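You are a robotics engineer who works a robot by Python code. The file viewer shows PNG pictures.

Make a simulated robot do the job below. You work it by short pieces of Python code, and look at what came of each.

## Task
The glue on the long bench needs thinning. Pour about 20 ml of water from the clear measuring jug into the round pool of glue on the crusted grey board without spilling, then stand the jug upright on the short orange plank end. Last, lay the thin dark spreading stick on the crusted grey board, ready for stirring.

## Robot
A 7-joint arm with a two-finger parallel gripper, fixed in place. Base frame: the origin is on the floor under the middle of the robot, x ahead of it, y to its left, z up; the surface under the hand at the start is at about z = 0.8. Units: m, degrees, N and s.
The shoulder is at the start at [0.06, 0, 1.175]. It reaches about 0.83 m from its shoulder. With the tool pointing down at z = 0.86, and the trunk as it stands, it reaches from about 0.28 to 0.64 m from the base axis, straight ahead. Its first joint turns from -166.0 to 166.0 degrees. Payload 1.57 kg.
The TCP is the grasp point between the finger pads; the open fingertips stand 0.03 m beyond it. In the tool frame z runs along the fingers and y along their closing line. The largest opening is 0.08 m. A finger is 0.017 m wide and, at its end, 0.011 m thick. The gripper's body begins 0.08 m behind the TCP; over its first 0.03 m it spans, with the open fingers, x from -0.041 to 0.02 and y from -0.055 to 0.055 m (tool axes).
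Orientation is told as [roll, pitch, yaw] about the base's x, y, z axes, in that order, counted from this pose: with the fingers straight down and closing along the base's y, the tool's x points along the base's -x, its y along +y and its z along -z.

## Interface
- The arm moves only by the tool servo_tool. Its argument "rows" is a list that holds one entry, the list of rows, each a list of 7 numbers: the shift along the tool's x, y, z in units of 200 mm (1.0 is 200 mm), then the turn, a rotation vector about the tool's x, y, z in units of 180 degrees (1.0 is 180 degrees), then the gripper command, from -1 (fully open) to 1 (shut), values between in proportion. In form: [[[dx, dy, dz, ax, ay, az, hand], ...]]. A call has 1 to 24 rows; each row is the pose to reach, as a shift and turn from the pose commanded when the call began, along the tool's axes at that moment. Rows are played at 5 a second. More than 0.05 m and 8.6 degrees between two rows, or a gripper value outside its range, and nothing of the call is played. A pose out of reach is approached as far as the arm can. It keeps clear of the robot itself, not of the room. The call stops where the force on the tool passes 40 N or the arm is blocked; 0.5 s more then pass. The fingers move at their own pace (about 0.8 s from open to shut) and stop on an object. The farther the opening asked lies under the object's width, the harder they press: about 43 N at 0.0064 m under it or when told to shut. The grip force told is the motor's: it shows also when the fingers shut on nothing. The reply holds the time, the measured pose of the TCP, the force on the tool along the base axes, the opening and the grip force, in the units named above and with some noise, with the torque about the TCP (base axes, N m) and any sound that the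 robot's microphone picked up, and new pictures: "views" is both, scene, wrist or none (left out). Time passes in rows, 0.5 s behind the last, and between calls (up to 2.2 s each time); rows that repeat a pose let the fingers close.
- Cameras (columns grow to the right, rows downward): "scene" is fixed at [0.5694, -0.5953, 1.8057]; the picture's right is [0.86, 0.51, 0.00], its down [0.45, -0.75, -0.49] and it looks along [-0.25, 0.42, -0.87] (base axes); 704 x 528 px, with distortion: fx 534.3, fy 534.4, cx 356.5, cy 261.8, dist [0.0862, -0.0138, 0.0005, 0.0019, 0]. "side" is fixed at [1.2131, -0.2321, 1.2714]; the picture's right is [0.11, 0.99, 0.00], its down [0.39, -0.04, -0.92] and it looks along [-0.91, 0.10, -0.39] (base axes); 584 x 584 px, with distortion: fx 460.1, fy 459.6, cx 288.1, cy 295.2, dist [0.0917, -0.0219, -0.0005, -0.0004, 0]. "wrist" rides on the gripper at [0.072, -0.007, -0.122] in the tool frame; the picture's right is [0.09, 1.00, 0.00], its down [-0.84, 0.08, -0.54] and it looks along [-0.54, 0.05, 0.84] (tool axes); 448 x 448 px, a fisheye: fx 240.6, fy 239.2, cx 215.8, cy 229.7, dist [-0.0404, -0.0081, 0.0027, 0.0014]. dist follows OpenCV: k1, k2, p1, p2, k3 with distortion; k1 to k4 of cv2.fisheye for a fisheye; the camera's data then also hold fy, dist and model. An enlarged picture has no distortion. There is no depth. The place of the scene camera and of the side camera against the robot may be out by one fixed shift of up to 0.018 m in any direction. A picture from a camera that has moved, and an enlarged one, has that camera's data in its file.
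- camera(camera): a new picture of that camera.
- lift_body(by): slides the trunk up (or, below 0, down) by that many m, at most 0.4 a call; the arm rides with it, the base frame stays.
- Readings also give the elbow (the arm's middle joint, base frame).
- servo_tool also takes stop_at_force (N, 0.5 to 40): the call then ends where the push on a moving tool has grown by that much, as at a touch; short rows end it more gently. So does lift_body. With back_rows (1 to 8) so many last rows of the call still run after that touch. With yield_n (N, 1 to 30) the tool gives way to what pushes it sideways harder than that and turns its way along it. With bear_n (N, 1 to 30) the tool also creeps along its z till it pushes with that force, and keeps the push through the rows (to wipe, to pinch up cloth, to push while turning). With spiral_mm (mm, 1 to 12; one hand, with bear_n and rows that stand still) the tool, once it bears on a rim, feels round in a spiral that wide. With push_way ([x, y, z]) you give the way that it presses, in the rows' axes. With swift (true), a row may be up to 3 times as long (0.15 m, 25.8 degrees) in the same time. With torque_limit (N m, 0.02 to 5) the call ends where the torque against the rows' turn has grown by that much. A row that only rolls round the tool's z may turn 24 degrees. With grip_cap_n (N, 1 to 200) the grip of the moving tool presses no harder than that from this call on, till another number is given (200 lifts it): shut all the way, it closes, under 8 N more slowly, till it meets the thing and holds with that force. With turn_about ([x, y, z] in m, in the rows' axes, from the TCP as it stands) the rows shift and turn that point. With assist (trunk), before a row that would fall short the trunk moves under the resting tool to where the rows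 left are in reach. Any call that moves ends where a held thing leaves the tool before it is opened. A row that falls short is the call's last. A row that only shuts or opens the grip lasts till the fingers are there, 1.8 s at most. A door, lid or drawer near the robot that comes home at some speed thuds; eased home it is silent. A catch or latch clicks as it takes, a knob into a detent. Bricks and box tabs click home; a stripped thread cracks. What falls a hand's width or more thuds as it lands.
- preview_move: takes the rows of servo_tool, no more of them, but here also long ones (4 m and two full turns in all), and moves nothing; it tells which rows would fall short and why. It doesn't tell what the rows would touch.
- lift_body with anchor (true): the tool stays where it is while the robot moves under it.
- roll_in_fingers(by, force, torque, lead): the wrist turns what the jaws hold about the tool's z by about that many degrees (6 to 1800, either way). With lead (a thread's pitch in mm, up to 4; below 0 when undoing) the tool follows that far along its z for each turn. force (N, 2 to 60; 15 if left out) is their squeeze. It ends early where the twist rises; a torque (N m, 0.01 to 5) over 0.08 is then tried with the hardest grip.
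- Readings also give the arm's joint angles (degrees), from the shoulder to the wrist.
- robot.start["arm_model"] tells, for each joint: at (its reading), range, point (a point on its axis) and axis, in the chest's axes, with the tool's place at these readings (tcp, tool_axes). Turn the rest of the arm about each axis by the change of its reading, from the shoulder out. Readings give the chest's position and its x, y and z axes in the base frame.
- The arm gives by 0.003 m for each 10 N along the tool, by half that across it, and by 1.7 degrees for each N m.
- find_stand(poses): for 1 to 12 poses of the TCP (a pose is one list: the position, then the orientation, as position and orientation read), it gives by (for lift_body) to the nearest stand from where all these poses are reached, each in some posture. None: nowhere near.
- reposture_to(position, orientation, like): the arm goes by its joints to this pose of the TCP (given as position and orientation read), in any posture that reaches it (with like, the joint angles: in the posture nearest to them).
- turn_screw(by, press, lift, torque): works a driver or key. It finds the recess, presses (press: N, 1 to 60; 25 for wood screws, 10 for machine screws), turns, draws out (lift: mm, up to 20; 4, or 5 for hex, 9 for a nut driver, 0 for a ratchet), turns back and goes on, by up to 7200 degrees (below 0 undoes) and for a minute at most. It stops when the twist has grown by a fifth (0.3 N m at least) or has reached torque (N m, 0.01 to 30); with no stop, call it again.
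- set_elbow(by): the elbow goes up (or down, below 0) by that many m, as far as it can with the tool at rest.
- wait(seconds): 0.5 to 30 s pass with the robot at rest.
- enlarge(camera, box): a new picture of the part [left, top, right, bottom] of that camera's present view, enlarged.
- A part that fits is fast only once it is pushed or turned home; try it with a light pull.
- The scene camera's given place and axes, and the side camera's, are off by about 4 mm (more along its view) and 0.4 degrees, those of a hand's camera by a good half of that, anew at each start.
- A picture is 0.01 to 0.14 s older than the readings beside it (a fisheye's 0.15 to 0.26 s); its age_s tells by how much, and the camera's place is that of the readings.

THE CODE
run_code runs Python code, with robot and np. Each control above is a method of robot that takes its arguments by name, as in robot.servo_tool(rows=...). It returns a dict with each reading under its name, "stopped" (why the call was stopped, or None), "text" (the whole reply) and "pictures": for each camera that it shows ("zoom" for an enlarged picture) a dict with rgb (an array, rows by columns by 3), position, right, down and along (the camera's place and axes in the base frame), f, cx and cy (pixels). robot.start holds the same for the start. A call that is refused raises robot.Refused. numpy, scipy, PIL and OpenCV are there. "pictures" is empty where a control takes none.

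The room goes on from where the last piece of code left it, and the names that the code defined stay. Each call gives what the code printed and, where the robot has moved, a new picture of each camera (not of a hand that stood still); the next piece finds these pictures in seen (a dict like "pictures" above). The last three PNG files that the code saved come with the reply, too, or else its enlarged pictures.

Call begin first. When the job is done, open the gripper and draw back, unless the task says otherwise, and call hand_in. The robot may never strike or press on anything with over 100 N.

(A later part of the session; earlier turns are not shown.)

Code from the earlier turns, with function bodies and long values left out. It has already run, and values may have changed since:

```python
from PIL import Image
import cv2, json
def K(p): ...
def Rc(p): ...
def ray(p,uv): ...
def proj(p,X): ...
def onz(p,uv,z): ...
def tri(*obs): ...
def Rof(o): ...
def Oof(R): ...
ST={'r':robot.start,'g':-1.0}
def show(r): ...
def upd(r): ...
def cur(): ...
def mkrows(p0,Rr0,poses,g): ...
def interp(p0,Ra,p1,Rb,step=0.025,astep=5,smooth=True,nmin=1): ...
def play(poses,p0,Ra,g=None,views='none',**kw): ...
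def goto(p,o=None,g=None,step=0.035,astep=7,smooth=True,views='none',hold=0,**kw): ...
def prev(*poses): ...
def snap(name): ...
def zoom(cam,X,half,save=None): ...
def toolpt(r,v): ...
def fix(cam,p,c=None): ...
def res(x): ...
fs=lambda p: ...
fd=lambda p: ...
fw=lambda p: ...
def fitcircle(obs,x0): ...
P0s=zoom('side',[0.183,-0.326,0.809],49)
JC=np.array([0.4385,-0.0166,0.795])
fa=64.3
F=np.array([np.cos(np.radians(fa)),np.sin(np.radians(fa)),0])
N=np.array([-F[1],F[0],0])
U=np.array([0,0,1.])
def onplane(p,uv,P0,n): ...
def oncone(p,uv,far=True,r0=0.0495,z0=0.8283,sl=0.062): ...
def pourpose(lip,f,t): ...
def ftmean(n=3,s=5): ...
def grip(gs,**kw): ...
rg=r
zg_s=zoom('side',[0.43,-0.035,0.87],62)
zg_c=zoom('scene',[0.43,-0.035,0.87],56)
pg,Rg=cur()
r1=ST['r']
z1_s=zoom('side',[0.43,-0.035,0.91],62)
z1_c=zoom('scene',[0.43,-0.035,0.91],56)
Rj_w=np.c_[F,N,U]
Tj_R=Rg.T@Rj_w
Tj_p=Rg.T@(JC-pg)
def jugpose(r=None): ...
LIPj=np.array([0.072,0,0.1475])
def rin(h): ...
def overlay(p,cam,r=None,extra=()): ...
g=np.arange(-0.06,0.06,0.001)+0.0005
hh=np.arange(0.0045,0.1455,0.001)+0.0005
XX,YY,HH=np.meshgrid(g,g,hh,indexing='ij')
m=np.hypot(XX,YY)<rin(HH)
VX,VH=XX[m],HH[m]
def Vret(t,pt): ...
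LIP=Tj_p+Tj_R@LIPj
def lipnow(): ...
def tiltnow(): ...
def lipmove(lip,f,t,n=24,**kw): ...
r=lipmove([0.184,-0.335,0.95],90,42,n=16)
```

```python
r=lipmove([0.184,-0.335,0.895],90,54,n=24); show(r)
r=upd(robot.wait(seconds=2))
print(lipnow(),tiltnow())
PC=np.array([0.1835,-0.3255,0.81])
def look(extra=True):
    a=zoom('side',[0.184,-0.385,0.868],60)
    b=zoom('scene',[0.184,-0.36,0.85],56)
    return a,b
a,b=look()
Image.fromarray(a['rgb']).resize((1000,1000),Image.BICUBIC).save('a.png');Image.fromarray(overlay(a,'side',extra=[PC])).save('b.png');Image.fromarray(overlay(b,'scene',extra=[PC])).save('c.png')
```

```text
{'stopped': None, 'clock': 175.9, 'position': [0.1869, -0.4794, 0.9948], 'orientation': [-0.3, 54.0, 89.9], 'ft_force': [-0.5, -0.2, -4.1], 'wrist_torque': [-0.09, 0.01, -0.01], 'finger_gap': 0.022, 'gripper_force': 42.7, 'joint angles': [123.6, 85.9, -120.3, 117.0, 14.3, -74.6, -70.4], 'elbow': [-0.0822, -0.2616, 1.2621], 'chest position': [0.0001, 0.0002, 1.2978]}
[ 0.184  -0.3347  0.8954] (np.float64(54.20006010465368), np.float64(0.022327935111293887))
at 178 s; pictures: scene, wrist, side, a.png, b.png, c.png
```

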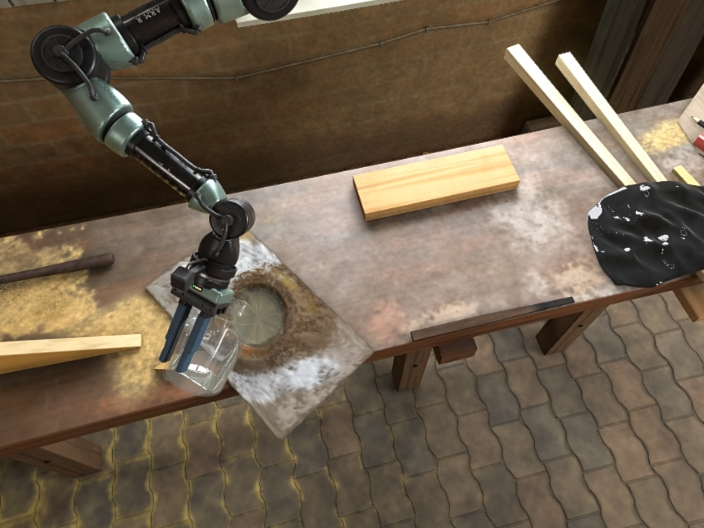

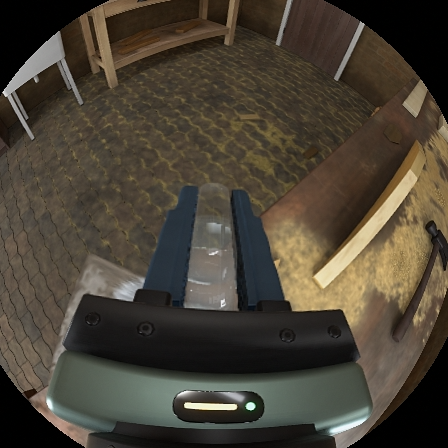

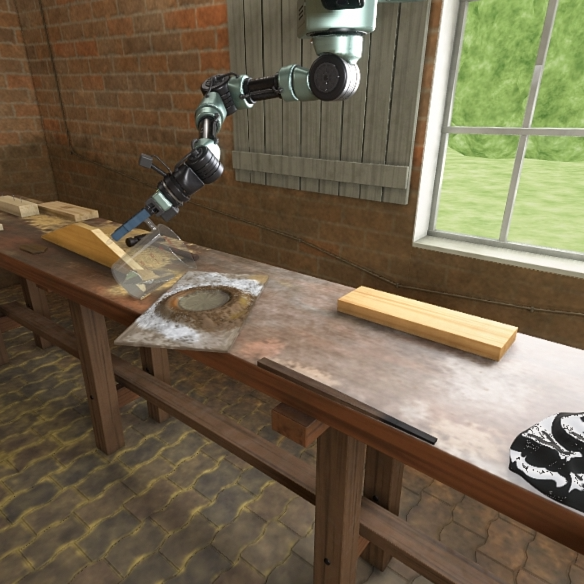

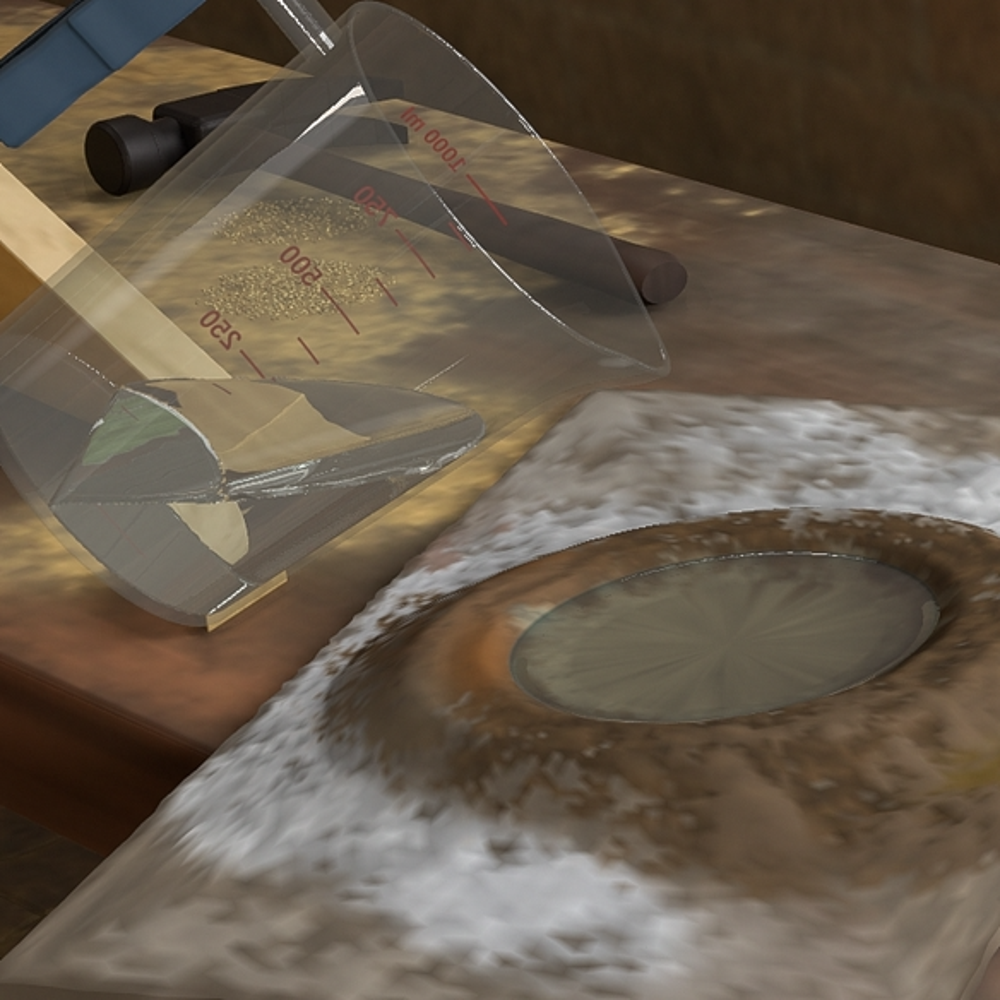

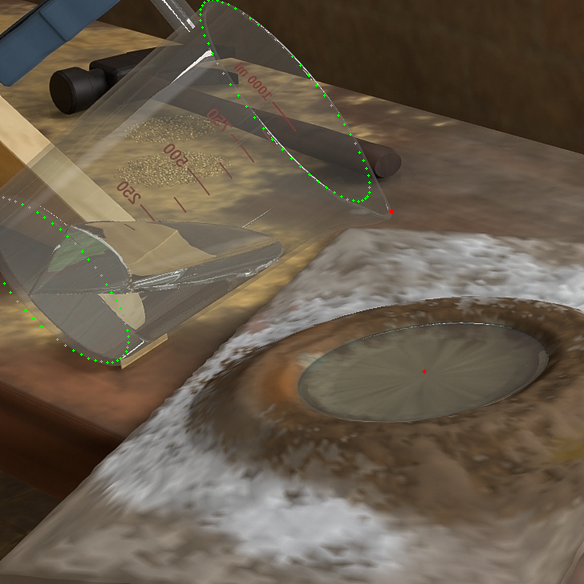

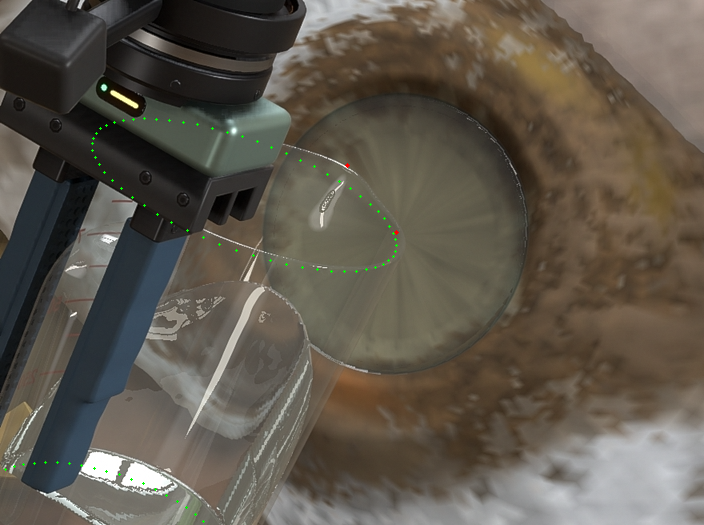

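```python
r=lipmove([0.184,-0.333,0.875],90,59,n=24); show(r)
r=upd(robot.wait(seconds=3))
print(lipnow(),tiltnow())
w0=ftmean(3,30)
def pools(): return zoom('side',[0.183,-0.326,0.809],49),zoom('scene',[0.183,-0.326,0.809],44)
P1s,P1c=pools()
def look():
    a=zoom('side',[0.184,-0.365,0.848],49)
    b=zoom('scene',[0.184,-0.34,0.84],44)
    Image.fromarray(a['rgb']).resize((1000,1000),Image.BICUBIC).save('a.png');Image.fromarray(b['rgb']).save('b.png')
    return a,b
a,b=look()
```

```text
{'stopped': None, 'clock': 183.0, 'position': [0.1876, -0.4692, 0.9875], 'orientation': [0.4, 59.1, 90.2], 'ft_force': [0.7, -0.2, -3.8], 'wrist_torque': [-0.06, -0.04, -0.02], 'finger_gap': 0.022, 'gripper_force': 43.1, 'joint angles': [122.6, 83.1, -124.0, 117.8, 5.5, -79.6, -66.3], 'elbow': [-0.0768, -0.2628, 1.2439], 'chest position': [0.0001, 0.0001, 1.2978]}
[ 0.1847 -0.334   0.8758] (np.float64(59.301071497527644), np.float64(0.394106931780097))
[-3.54 -3.51 -3.56] mean [ 0.01   -0.01   -3.5367]
at 276 s; pictures: scene, wrist, side, a.png, b.png
```

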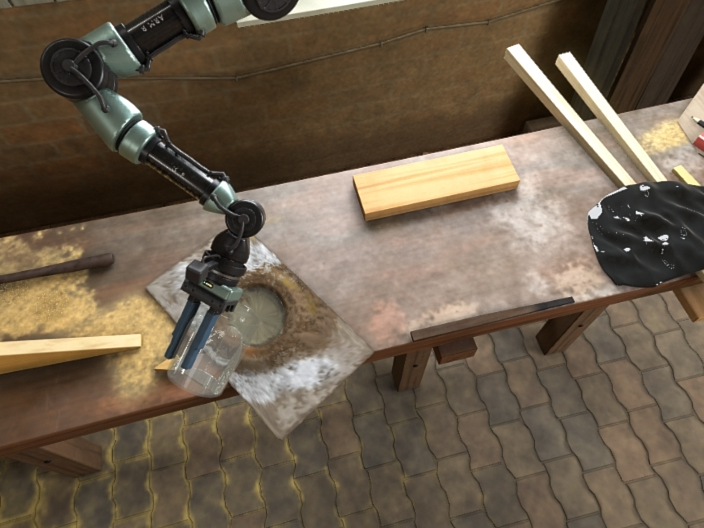

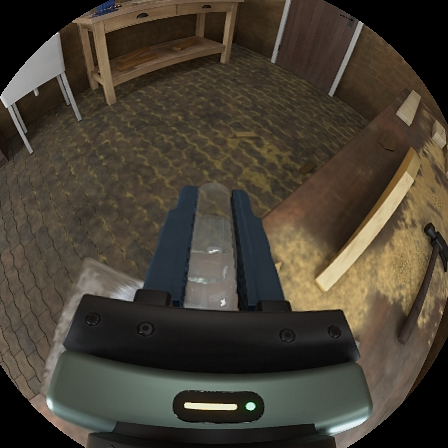

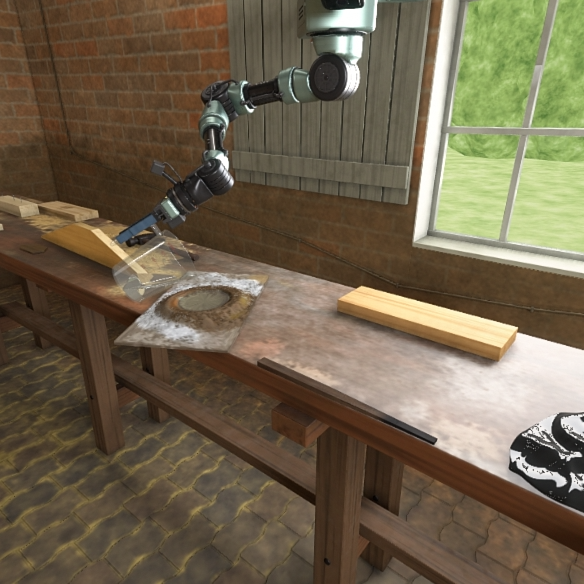

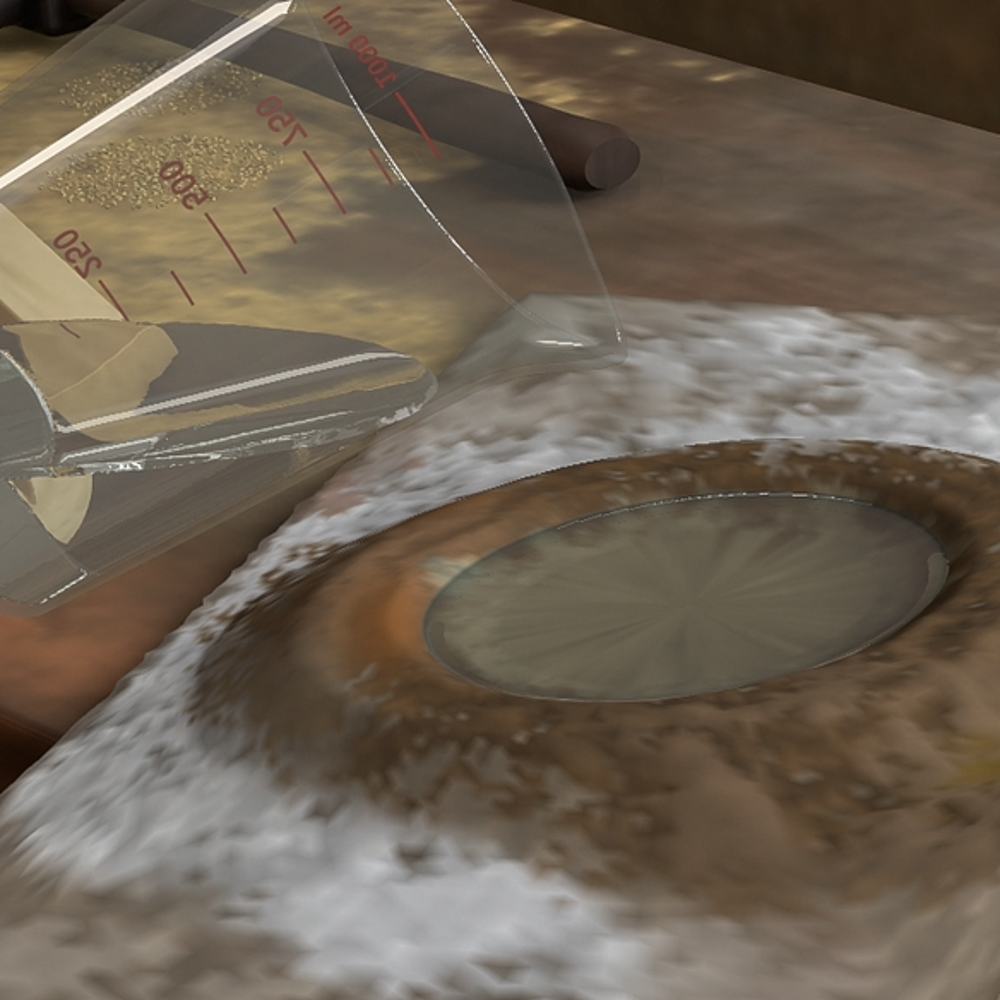

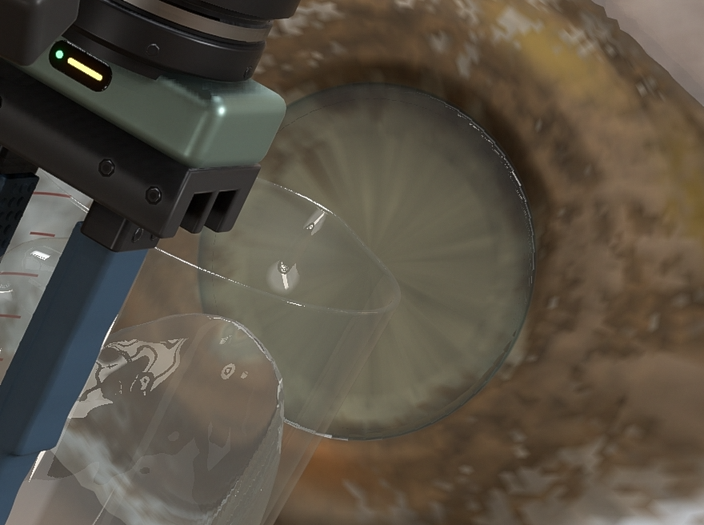

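```python
CT={'t':0.0}
def tiltrows(seq,down=0.0,views='none'):
    p,R=cur(); dv=R.T@np.array([0,0,-down])/0.2
    rows=[[*map(float,dv*(i+1)/len(seq)),0,float(a/180),0,1] for i,a in enumerate(seq)]
    r=upd(robot.servo_tool(rows=[rows],turn_about=[float(v) for v in LIP],views=views)); CT['t']+=seq[-1]
    if r['stopped']: print(r['text'])
    return r
def ramp(a,n): return list(a*(1-np.cos(np.pi*np.arange(1,n+1)/n))/2)
r=tiltrows(ramp(2.0,14),down=0.005)
r=upd(robot.wait(seconds=1))
print(CT,lipnow(),tiltnow(),r['text'])
a,b=look()
```

```text
{'t': np.float64(2.0)} [ 0.1838 -0.3331  0.8689] (np.float64(61.60039137027993), np.float64(0.27944081253965614)) clock: 280.6
position: [0.1867, -0.4638, 0.9861]
orientation: [0.2, 61.4, 90.1]
ft_force: [-0.4, 0.1, -3.2]
mean force: [-0.45, 0.1, -3.3]
wrist_torque: [-0.11, -0.01, 0.05]
finger_gap: 0.022
gripper_force: 43.0
joint angles: [122.4, 82.2, -125.7, 118.5, 1.8, -81.7, -64.7]
elbow: [-0.0759, -0.2627, 1.2424]
trunk travel left (down, up): [-0.673, 0.317]
chest position: [0.0001, 0.0001, 1.2978]
chest axes: [[1.0, 0.0, -0.0001], [0.0, 1.0, 0.0003], [0.0001, -0.0003, 1.0]]
at 281 s; pictures: scene, wrist, side, a.png, b.png
```

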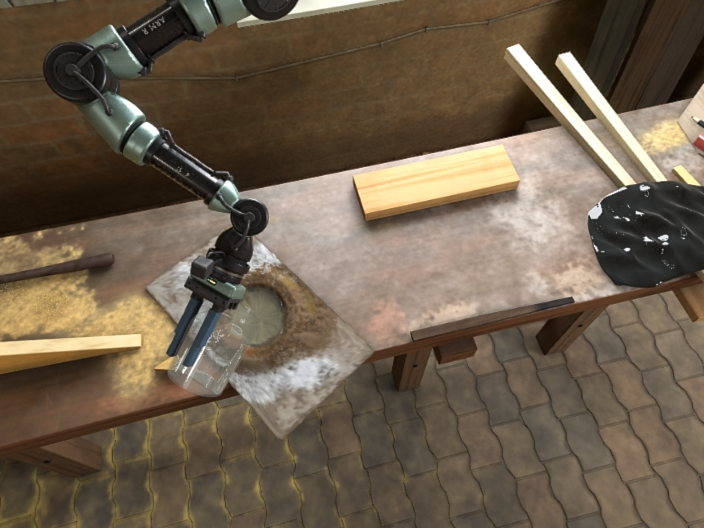

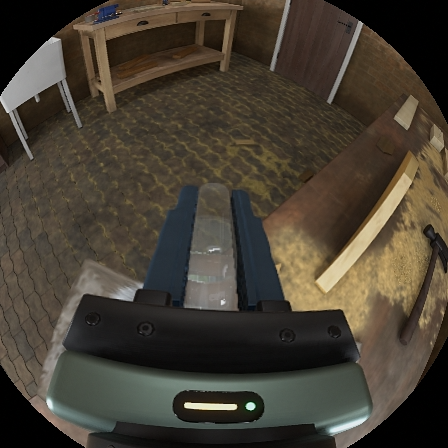

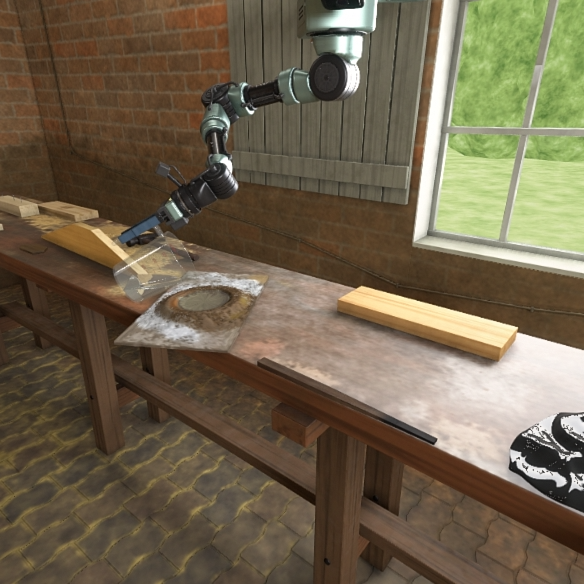

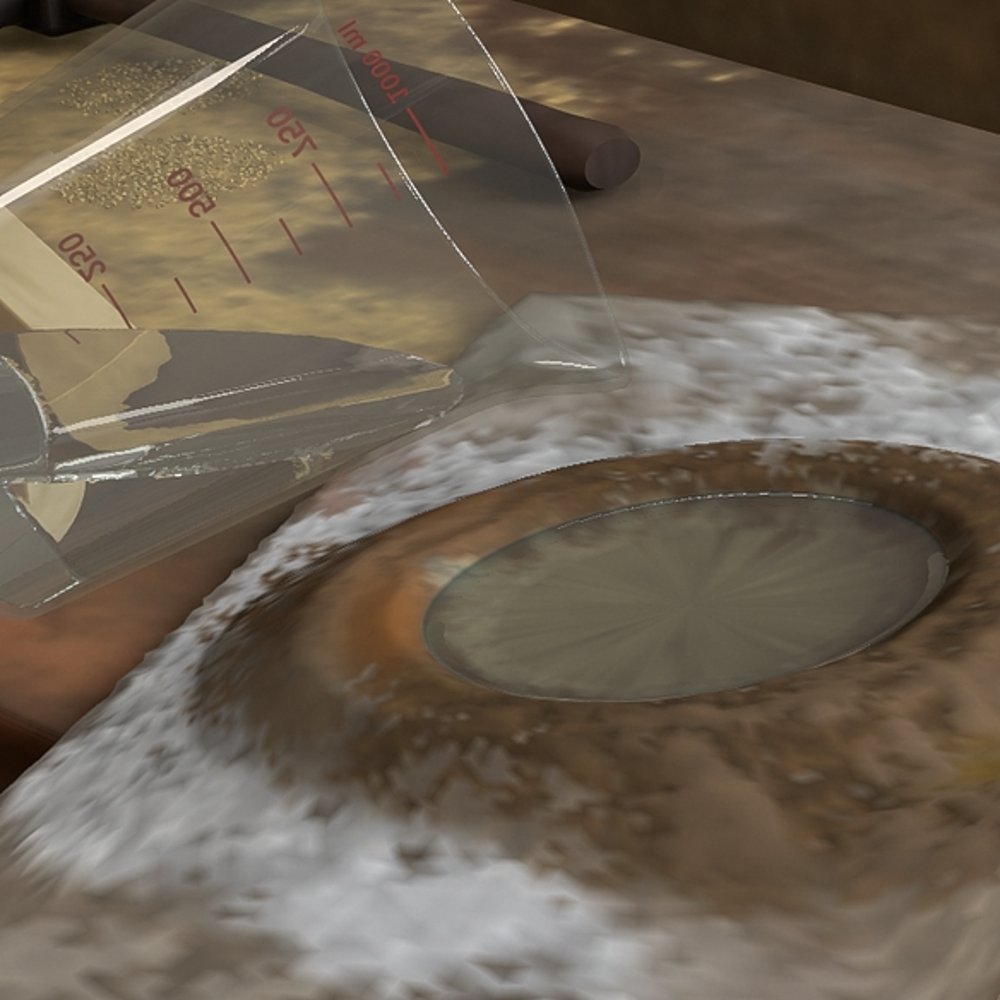

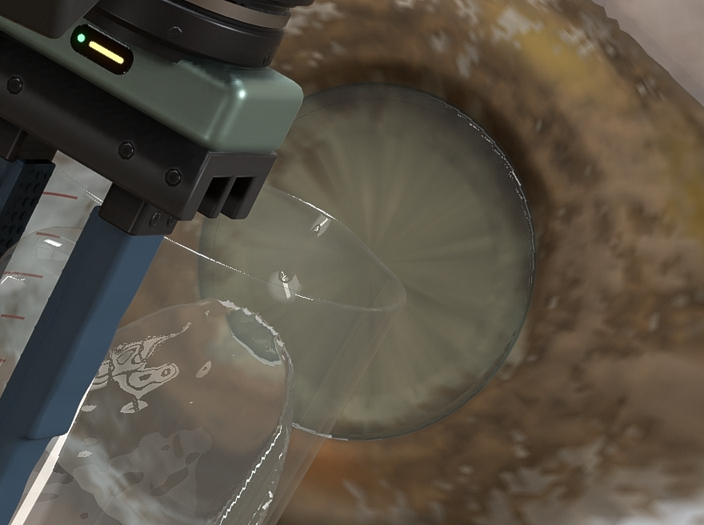

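```python
r=tiltrows(ramp(0.8,8),down=0.002)
r=upd(robot.wait(seconds=1))
print(CT,lipnow(),tiltnow(),r['mean force'])
a,b=look()
```

```text
{'t': np.float64(2.8)} [ 0.1848 -0.3331  0.8676] (np.float64(62.0000388894081), np.float64(0.04103973719489193)) [-0.16, -0.03, -3.31]
at 283 s; pictures: scene, wrist, side, a.png, b.png
```

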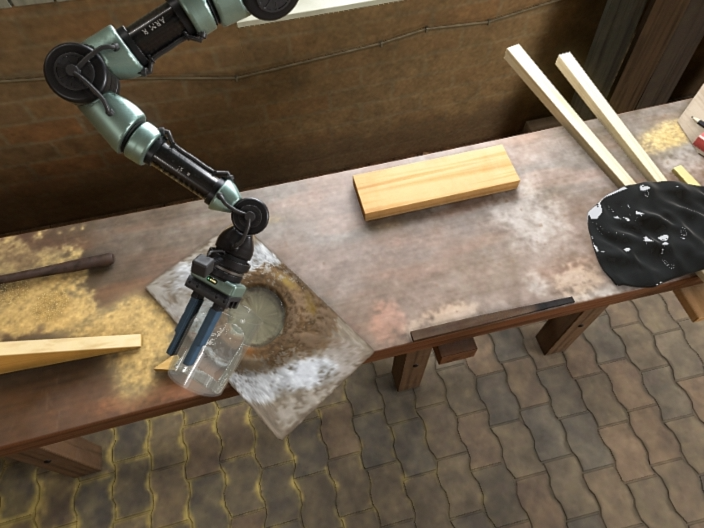

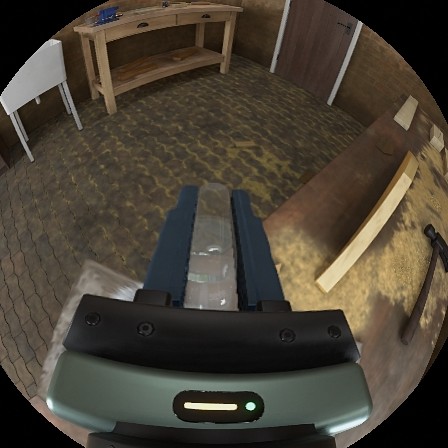

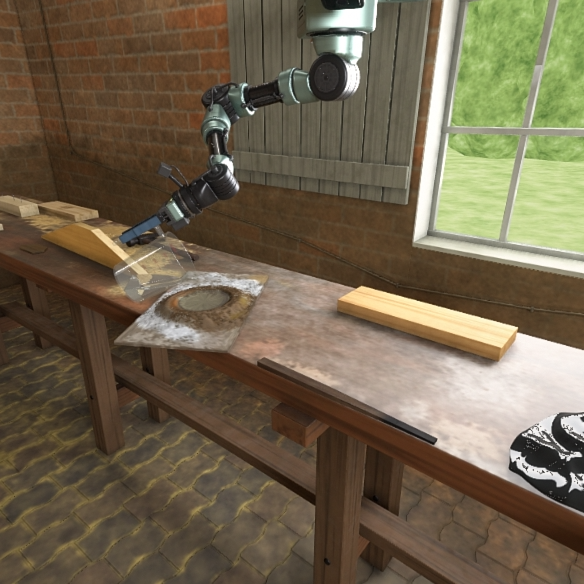

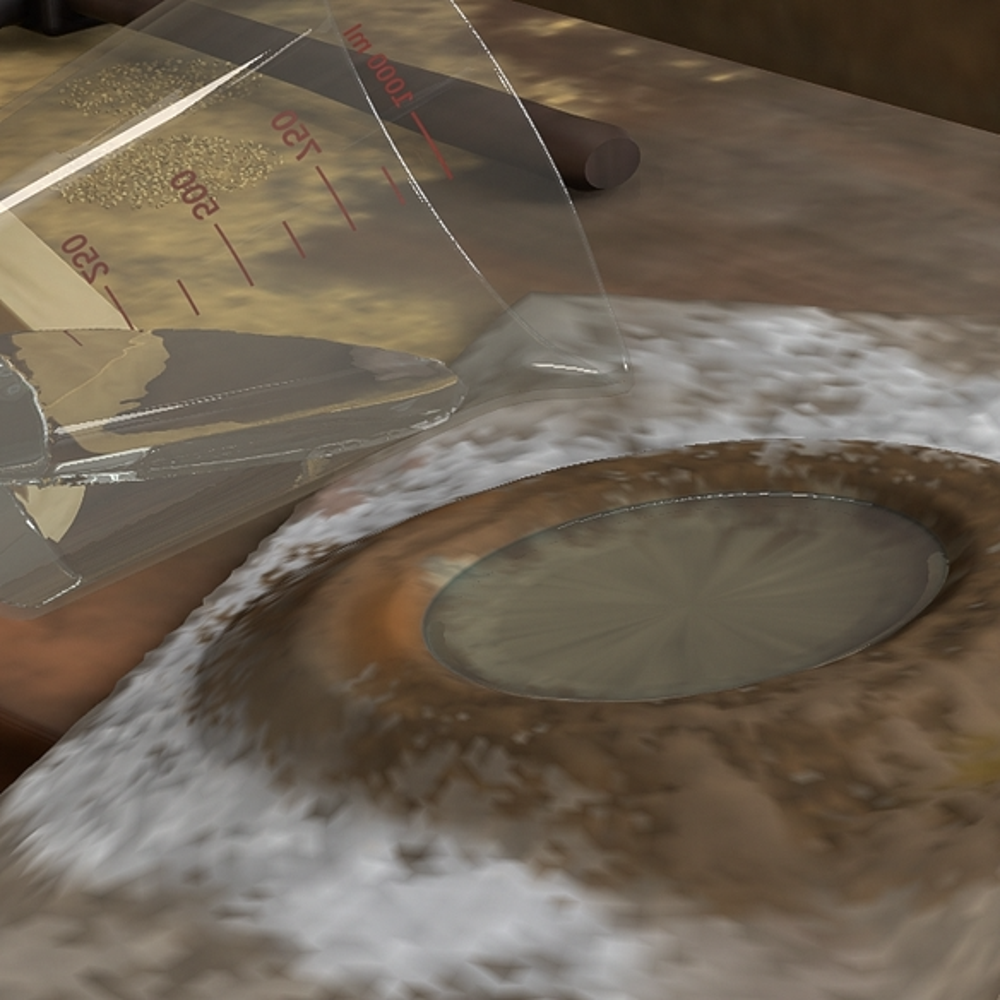

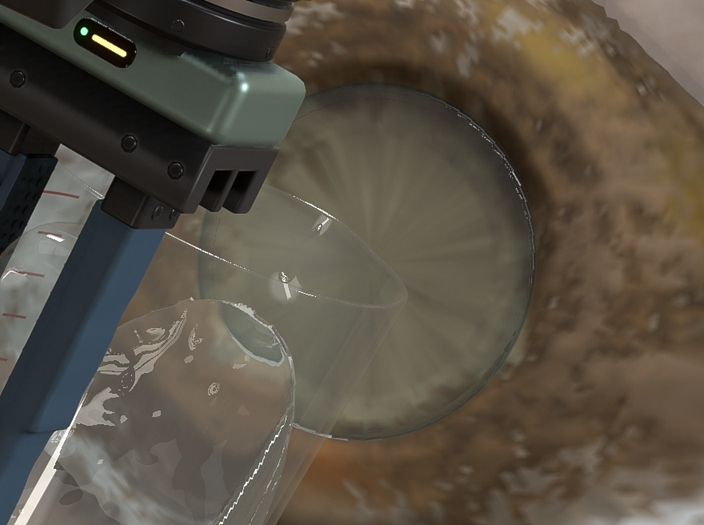

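```python
w=ftmean(2,10)
def edgeprof(z):
    # subpixel shift of pool edge against the reference, scene zoom, right-hand arc
    return cv2.GaussianBlur(z['rgb'].astype(np.float32).mean(2),(0,0),0.8)
def pooldiff():
    s,c=pools()
    im=np.hstack([np.vstack([P1s['rgb'][170:340,120:480],s['rgb'][170:340,120:480]])])
    Image.fromarray(im).resize((1080,1020),Image.BICUBIC).save('c.png')
    return s,c
a,b=look(); s,c=pooldiff()
```

```text
[-3.56 -3.57] mean [ 0.025  0.    -3.565]
at 303 s; pictures: scene, wrist, side, a.png, b.png, c.png
```

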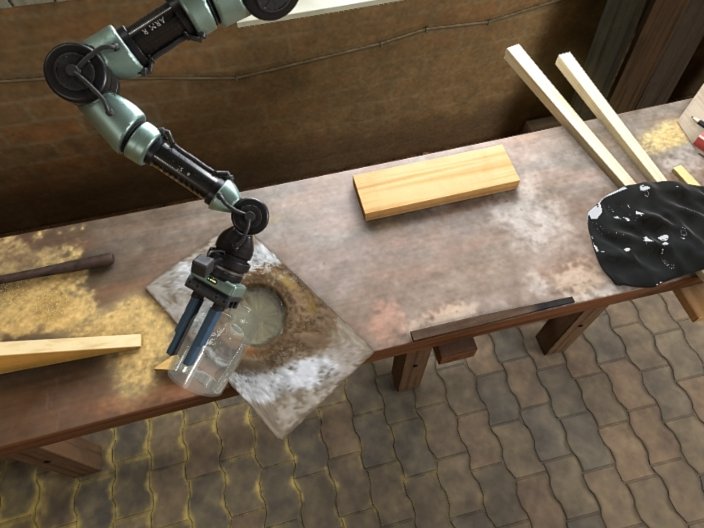

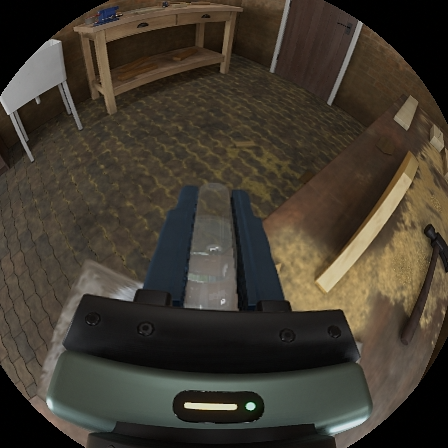

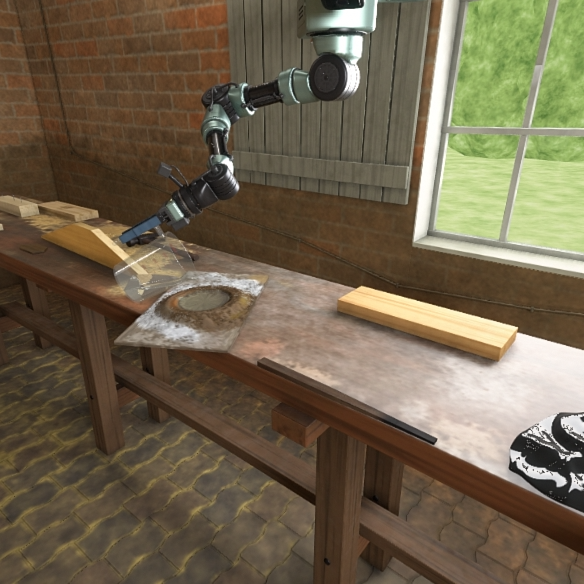

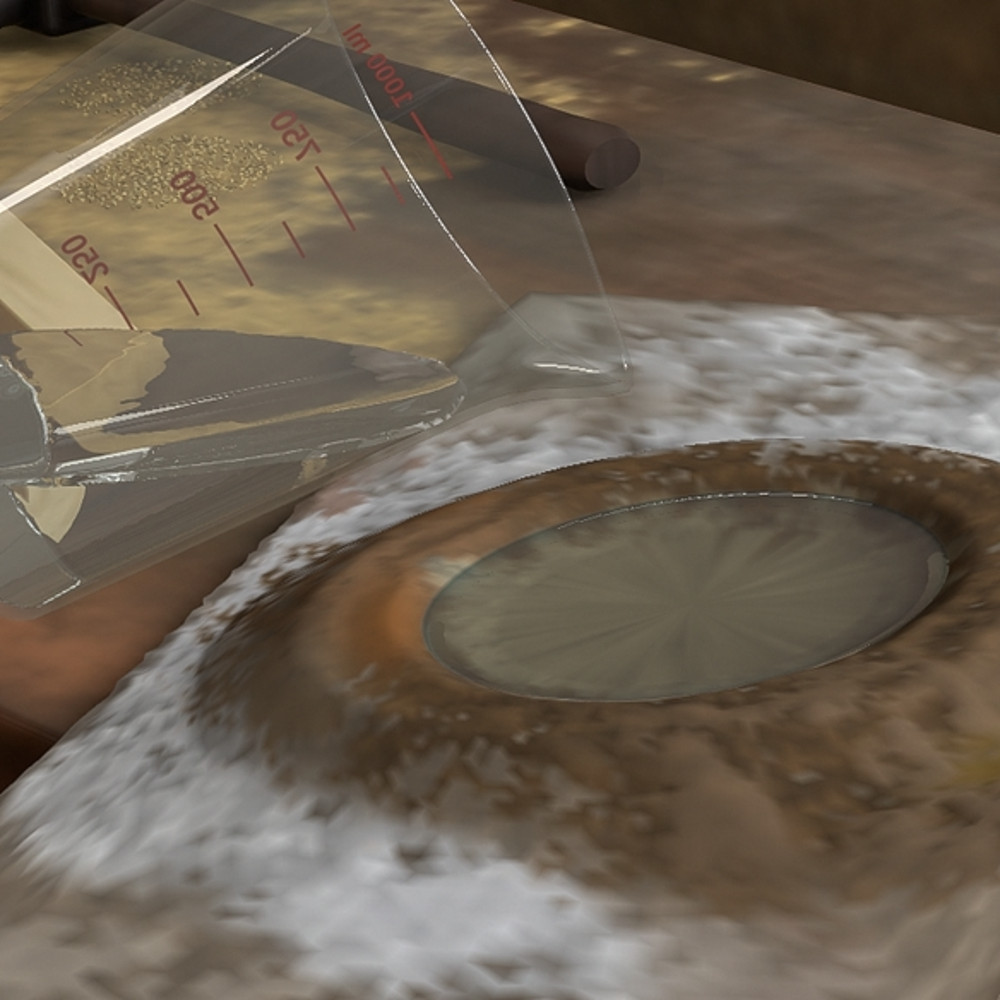

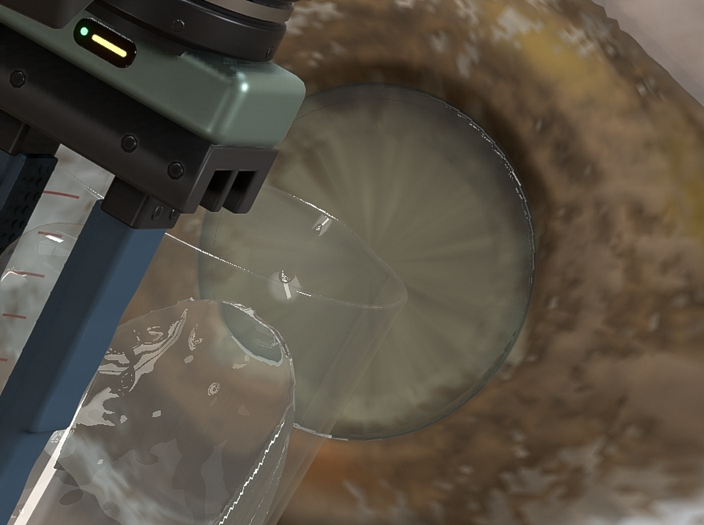

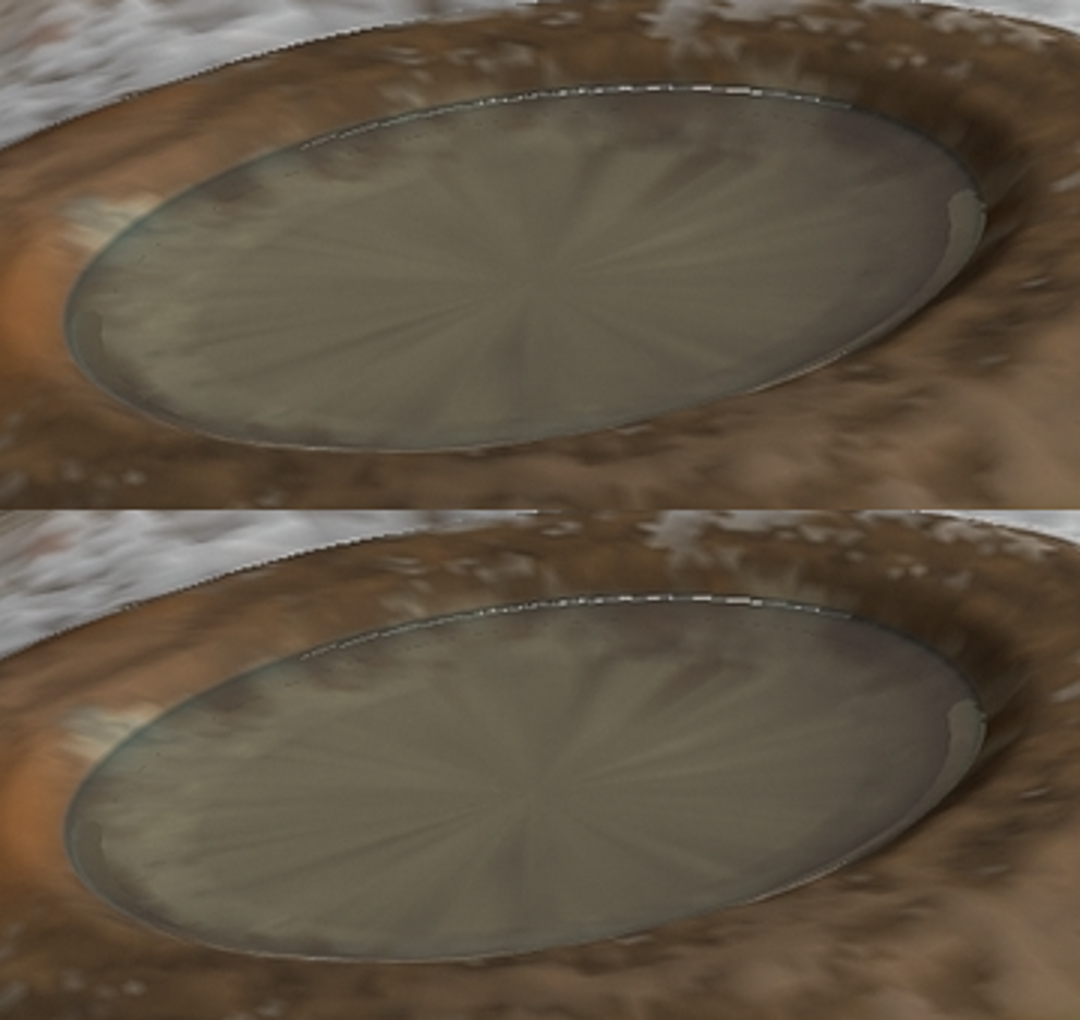

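```python
def faredge(s):
    g=s['rgb'].astype(float)[185:212,325:365]; v=g[...,2].mean(1); i=int(np.argmax(v))
    w=np.clip(v[max(i-2,0):i+3]-np.median(v),0,None); return 185+(w*np.arange(max(i-2,0),max(i-2,0)+len(w))).sum()/w.sum(), v.max()
def nearedge(s):
    g=s['rgb'].astype(float)[305:335,240:280]; v=g[...,2].mean(1); d=np.diff(v); i=int(np.argmin(d)); return 305+i
e0=faredge(P1s)[0]; print(faredge(P0s),faredge(P1s),faredge(s))
for i in range(3):
    r=tiltrows(ramp(0.5,6))
    r=upd(robot.wait(seconds=1.5))
    s=zoom('side',[0.183,-0.326,0.809],49); e=faredge(s)
    print(CT,lipnow(),tiltnow(),r['mean force'],e)
    if abs(e[0]-e0)>0.25: break
a,b=look(); s,c=pooldiff()
```

```text
(np.float64(199.0529004013134), np.float64(113.85)) (np.float64(199.05152394775035), np.float64(114.025)) (np.float64(199.0494227994228), np.float64(113.825))
{'t': np.float64(3.3)} [ 0.1843 -0.3327  0.8685] (np.float64(62.30254561345726), np.float64(0.5096648919032257)) [0.07, -0.01, -3.43] (np.float64(199.04744525547446), np.float64(114.025))
{'t': np.float64(3.8)} [ 0.1833 -0.3339  0.8679] (np.float64(62.800033712470636), np.float64(0.18098152201239415)) [-0.05, 0.24, -3.5] (np.float64(199.04727272727274), np.float64(114.075))
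{'t': np.float64(4.3)} [ 0.1839 -0.3334  0.8665] (np.float64(63.70101281475673), np.float64(0.35736429307271866)) [-0.13, 0.01, -3.68] (np.float64(199.04965815041382), np.float64(114.025))
at 312 s; pictures: scene, wrist, side, a.png, b.png, c.png
```

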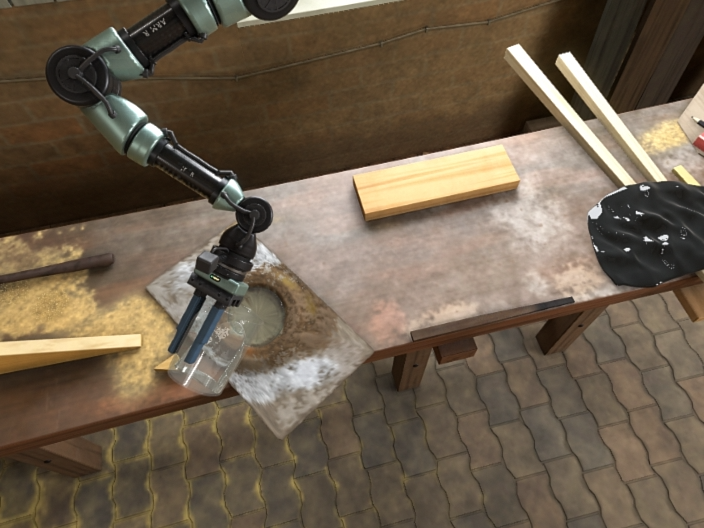

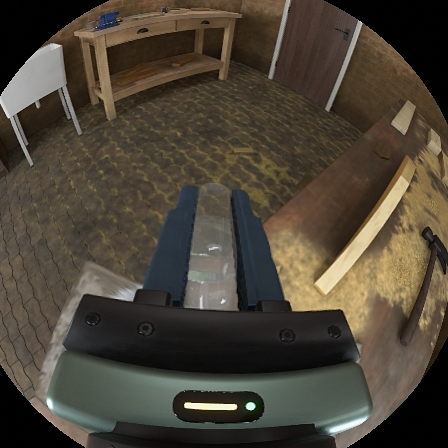

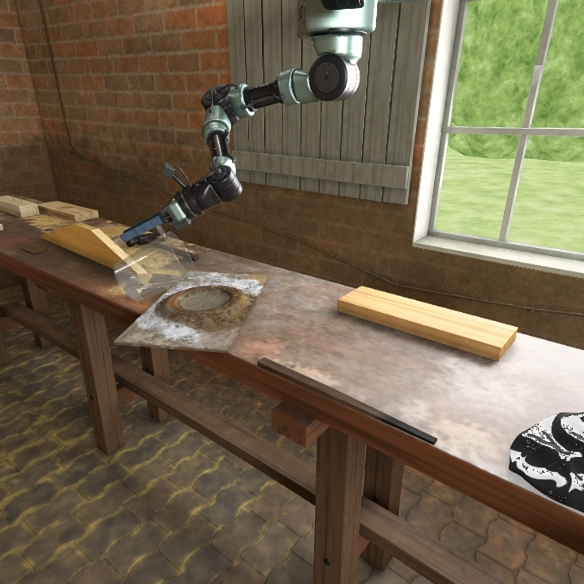

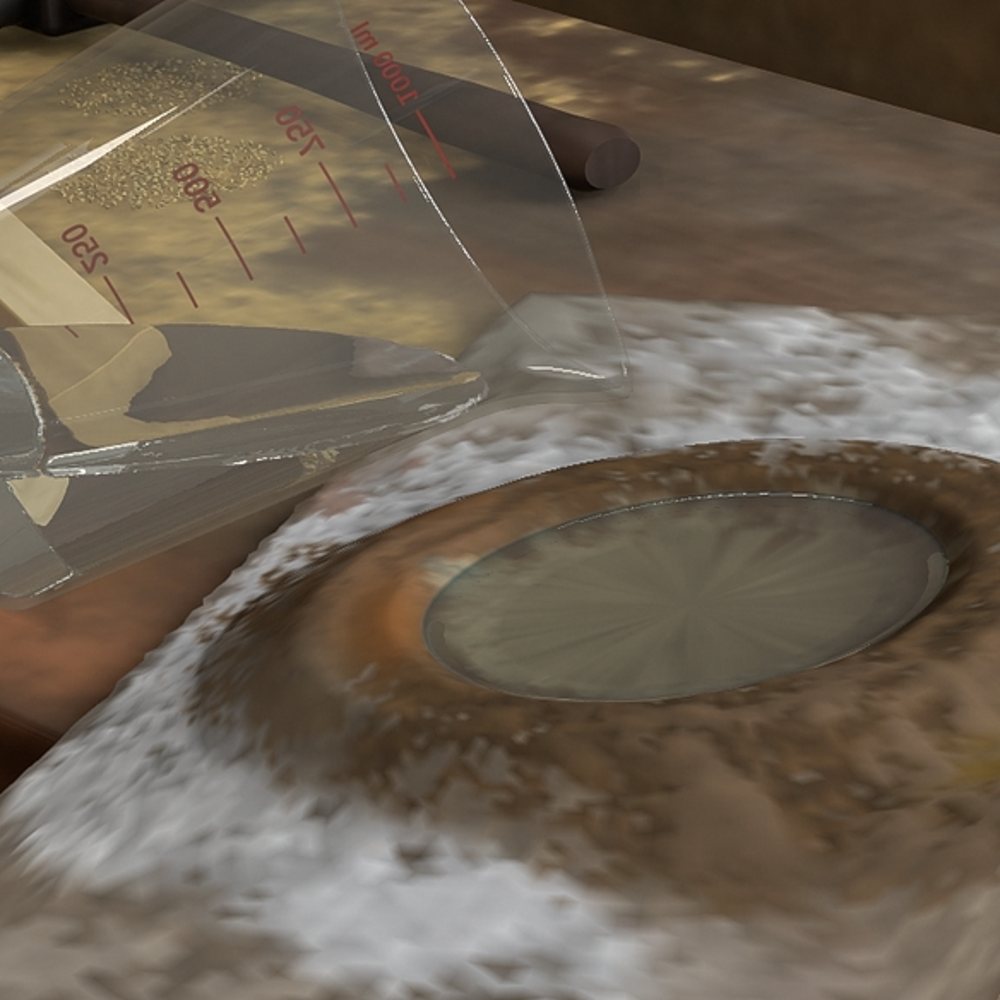

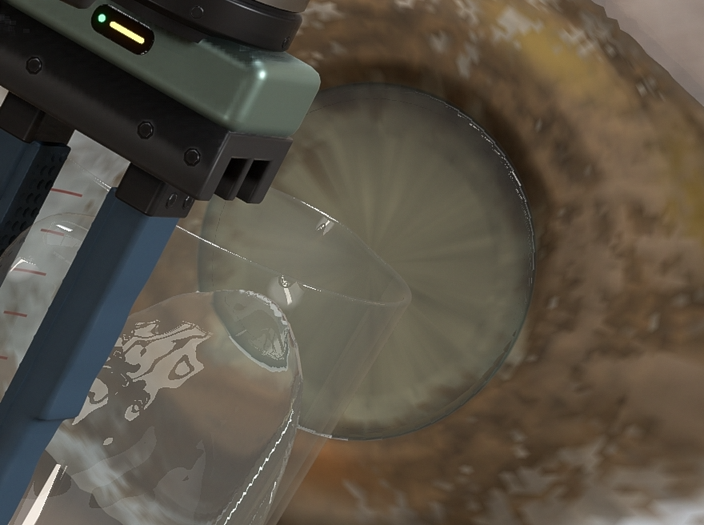

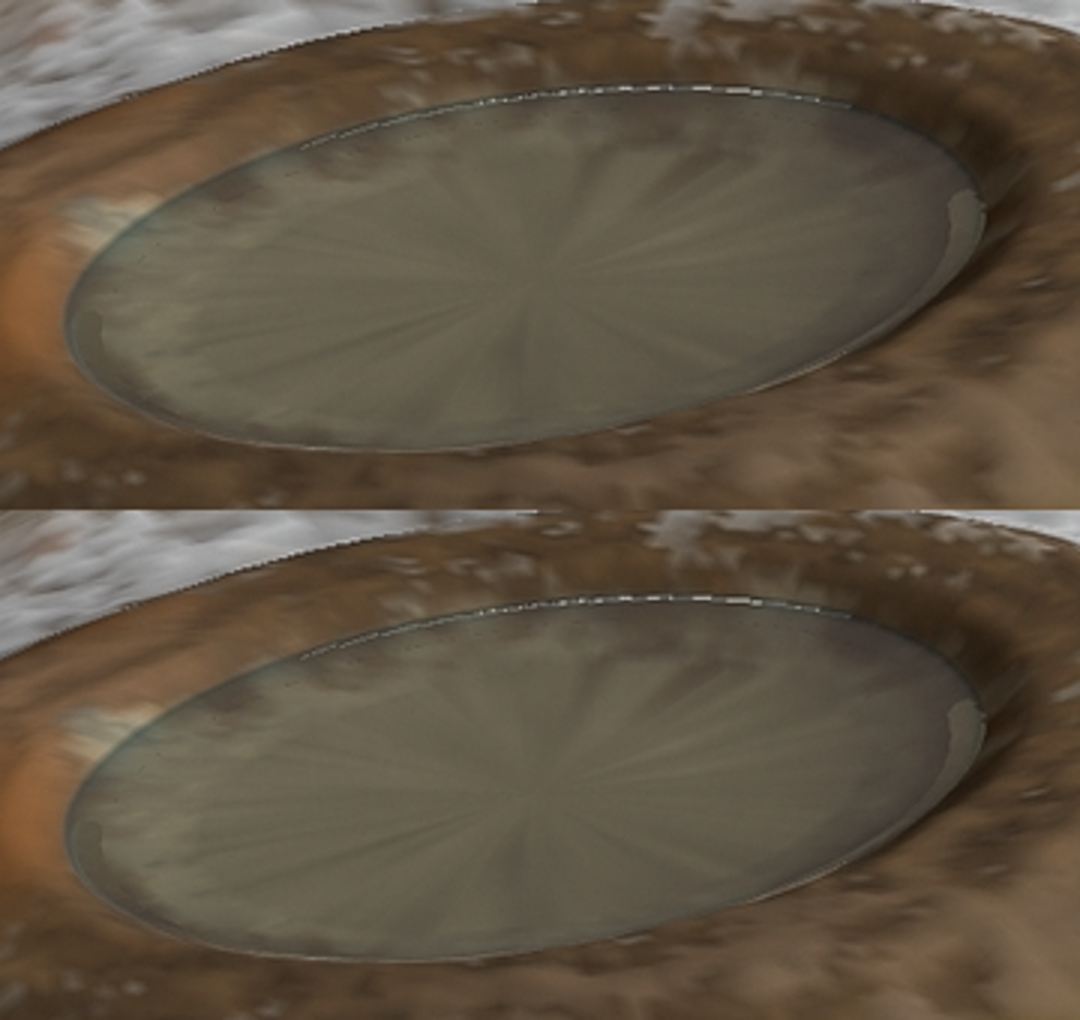

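```python
for i in range(4):
    r=tiltrows(ramp(0.5,6),down=0.001)
    r=upd(robot.wait(seconds=1.5))
    s=zoom('side',[0.183,-0.326,0.809],49); e=faredge(s)
    print(CT,lipnow(),tiltnow(),r['mean force'],e)
    if abs(e[0]-e0)>0.1 or abs(e[1]-114)>4: break
a,b=look(); s,c=pooldiff()
```

```text
{'t': np.float64(4.8)} [ 0.184  -0.3332  0.8662] (np.float64(64.19996580488856), np.float64(0.09003186848175462)) [-0.01, -0.03, -3.52] (np.float64(199.0482103725347), np.float64(114.2))
{'t': np.float64(5.3)} [ 0.1839 -0.3349  0.8657] (np.float64(64.60242950856998), np.float64(0.47919964138376864)) [-0.04, 0.22, -3.6] (np.float64(199.04768786127167), np.float64(114.15))
{'t': np.float64(5.8)} [ 0.1833 -0.3338  0.8663] (np.float64(65.10037835048857), np.float64(0.26038338038422004)) [0.0, -0.22, -3.57] (np.float64(210.04992867332382), np.float64(62.225))
at 325 s; pictures: scene, wrist, side, a.png, b.png, c.png
```

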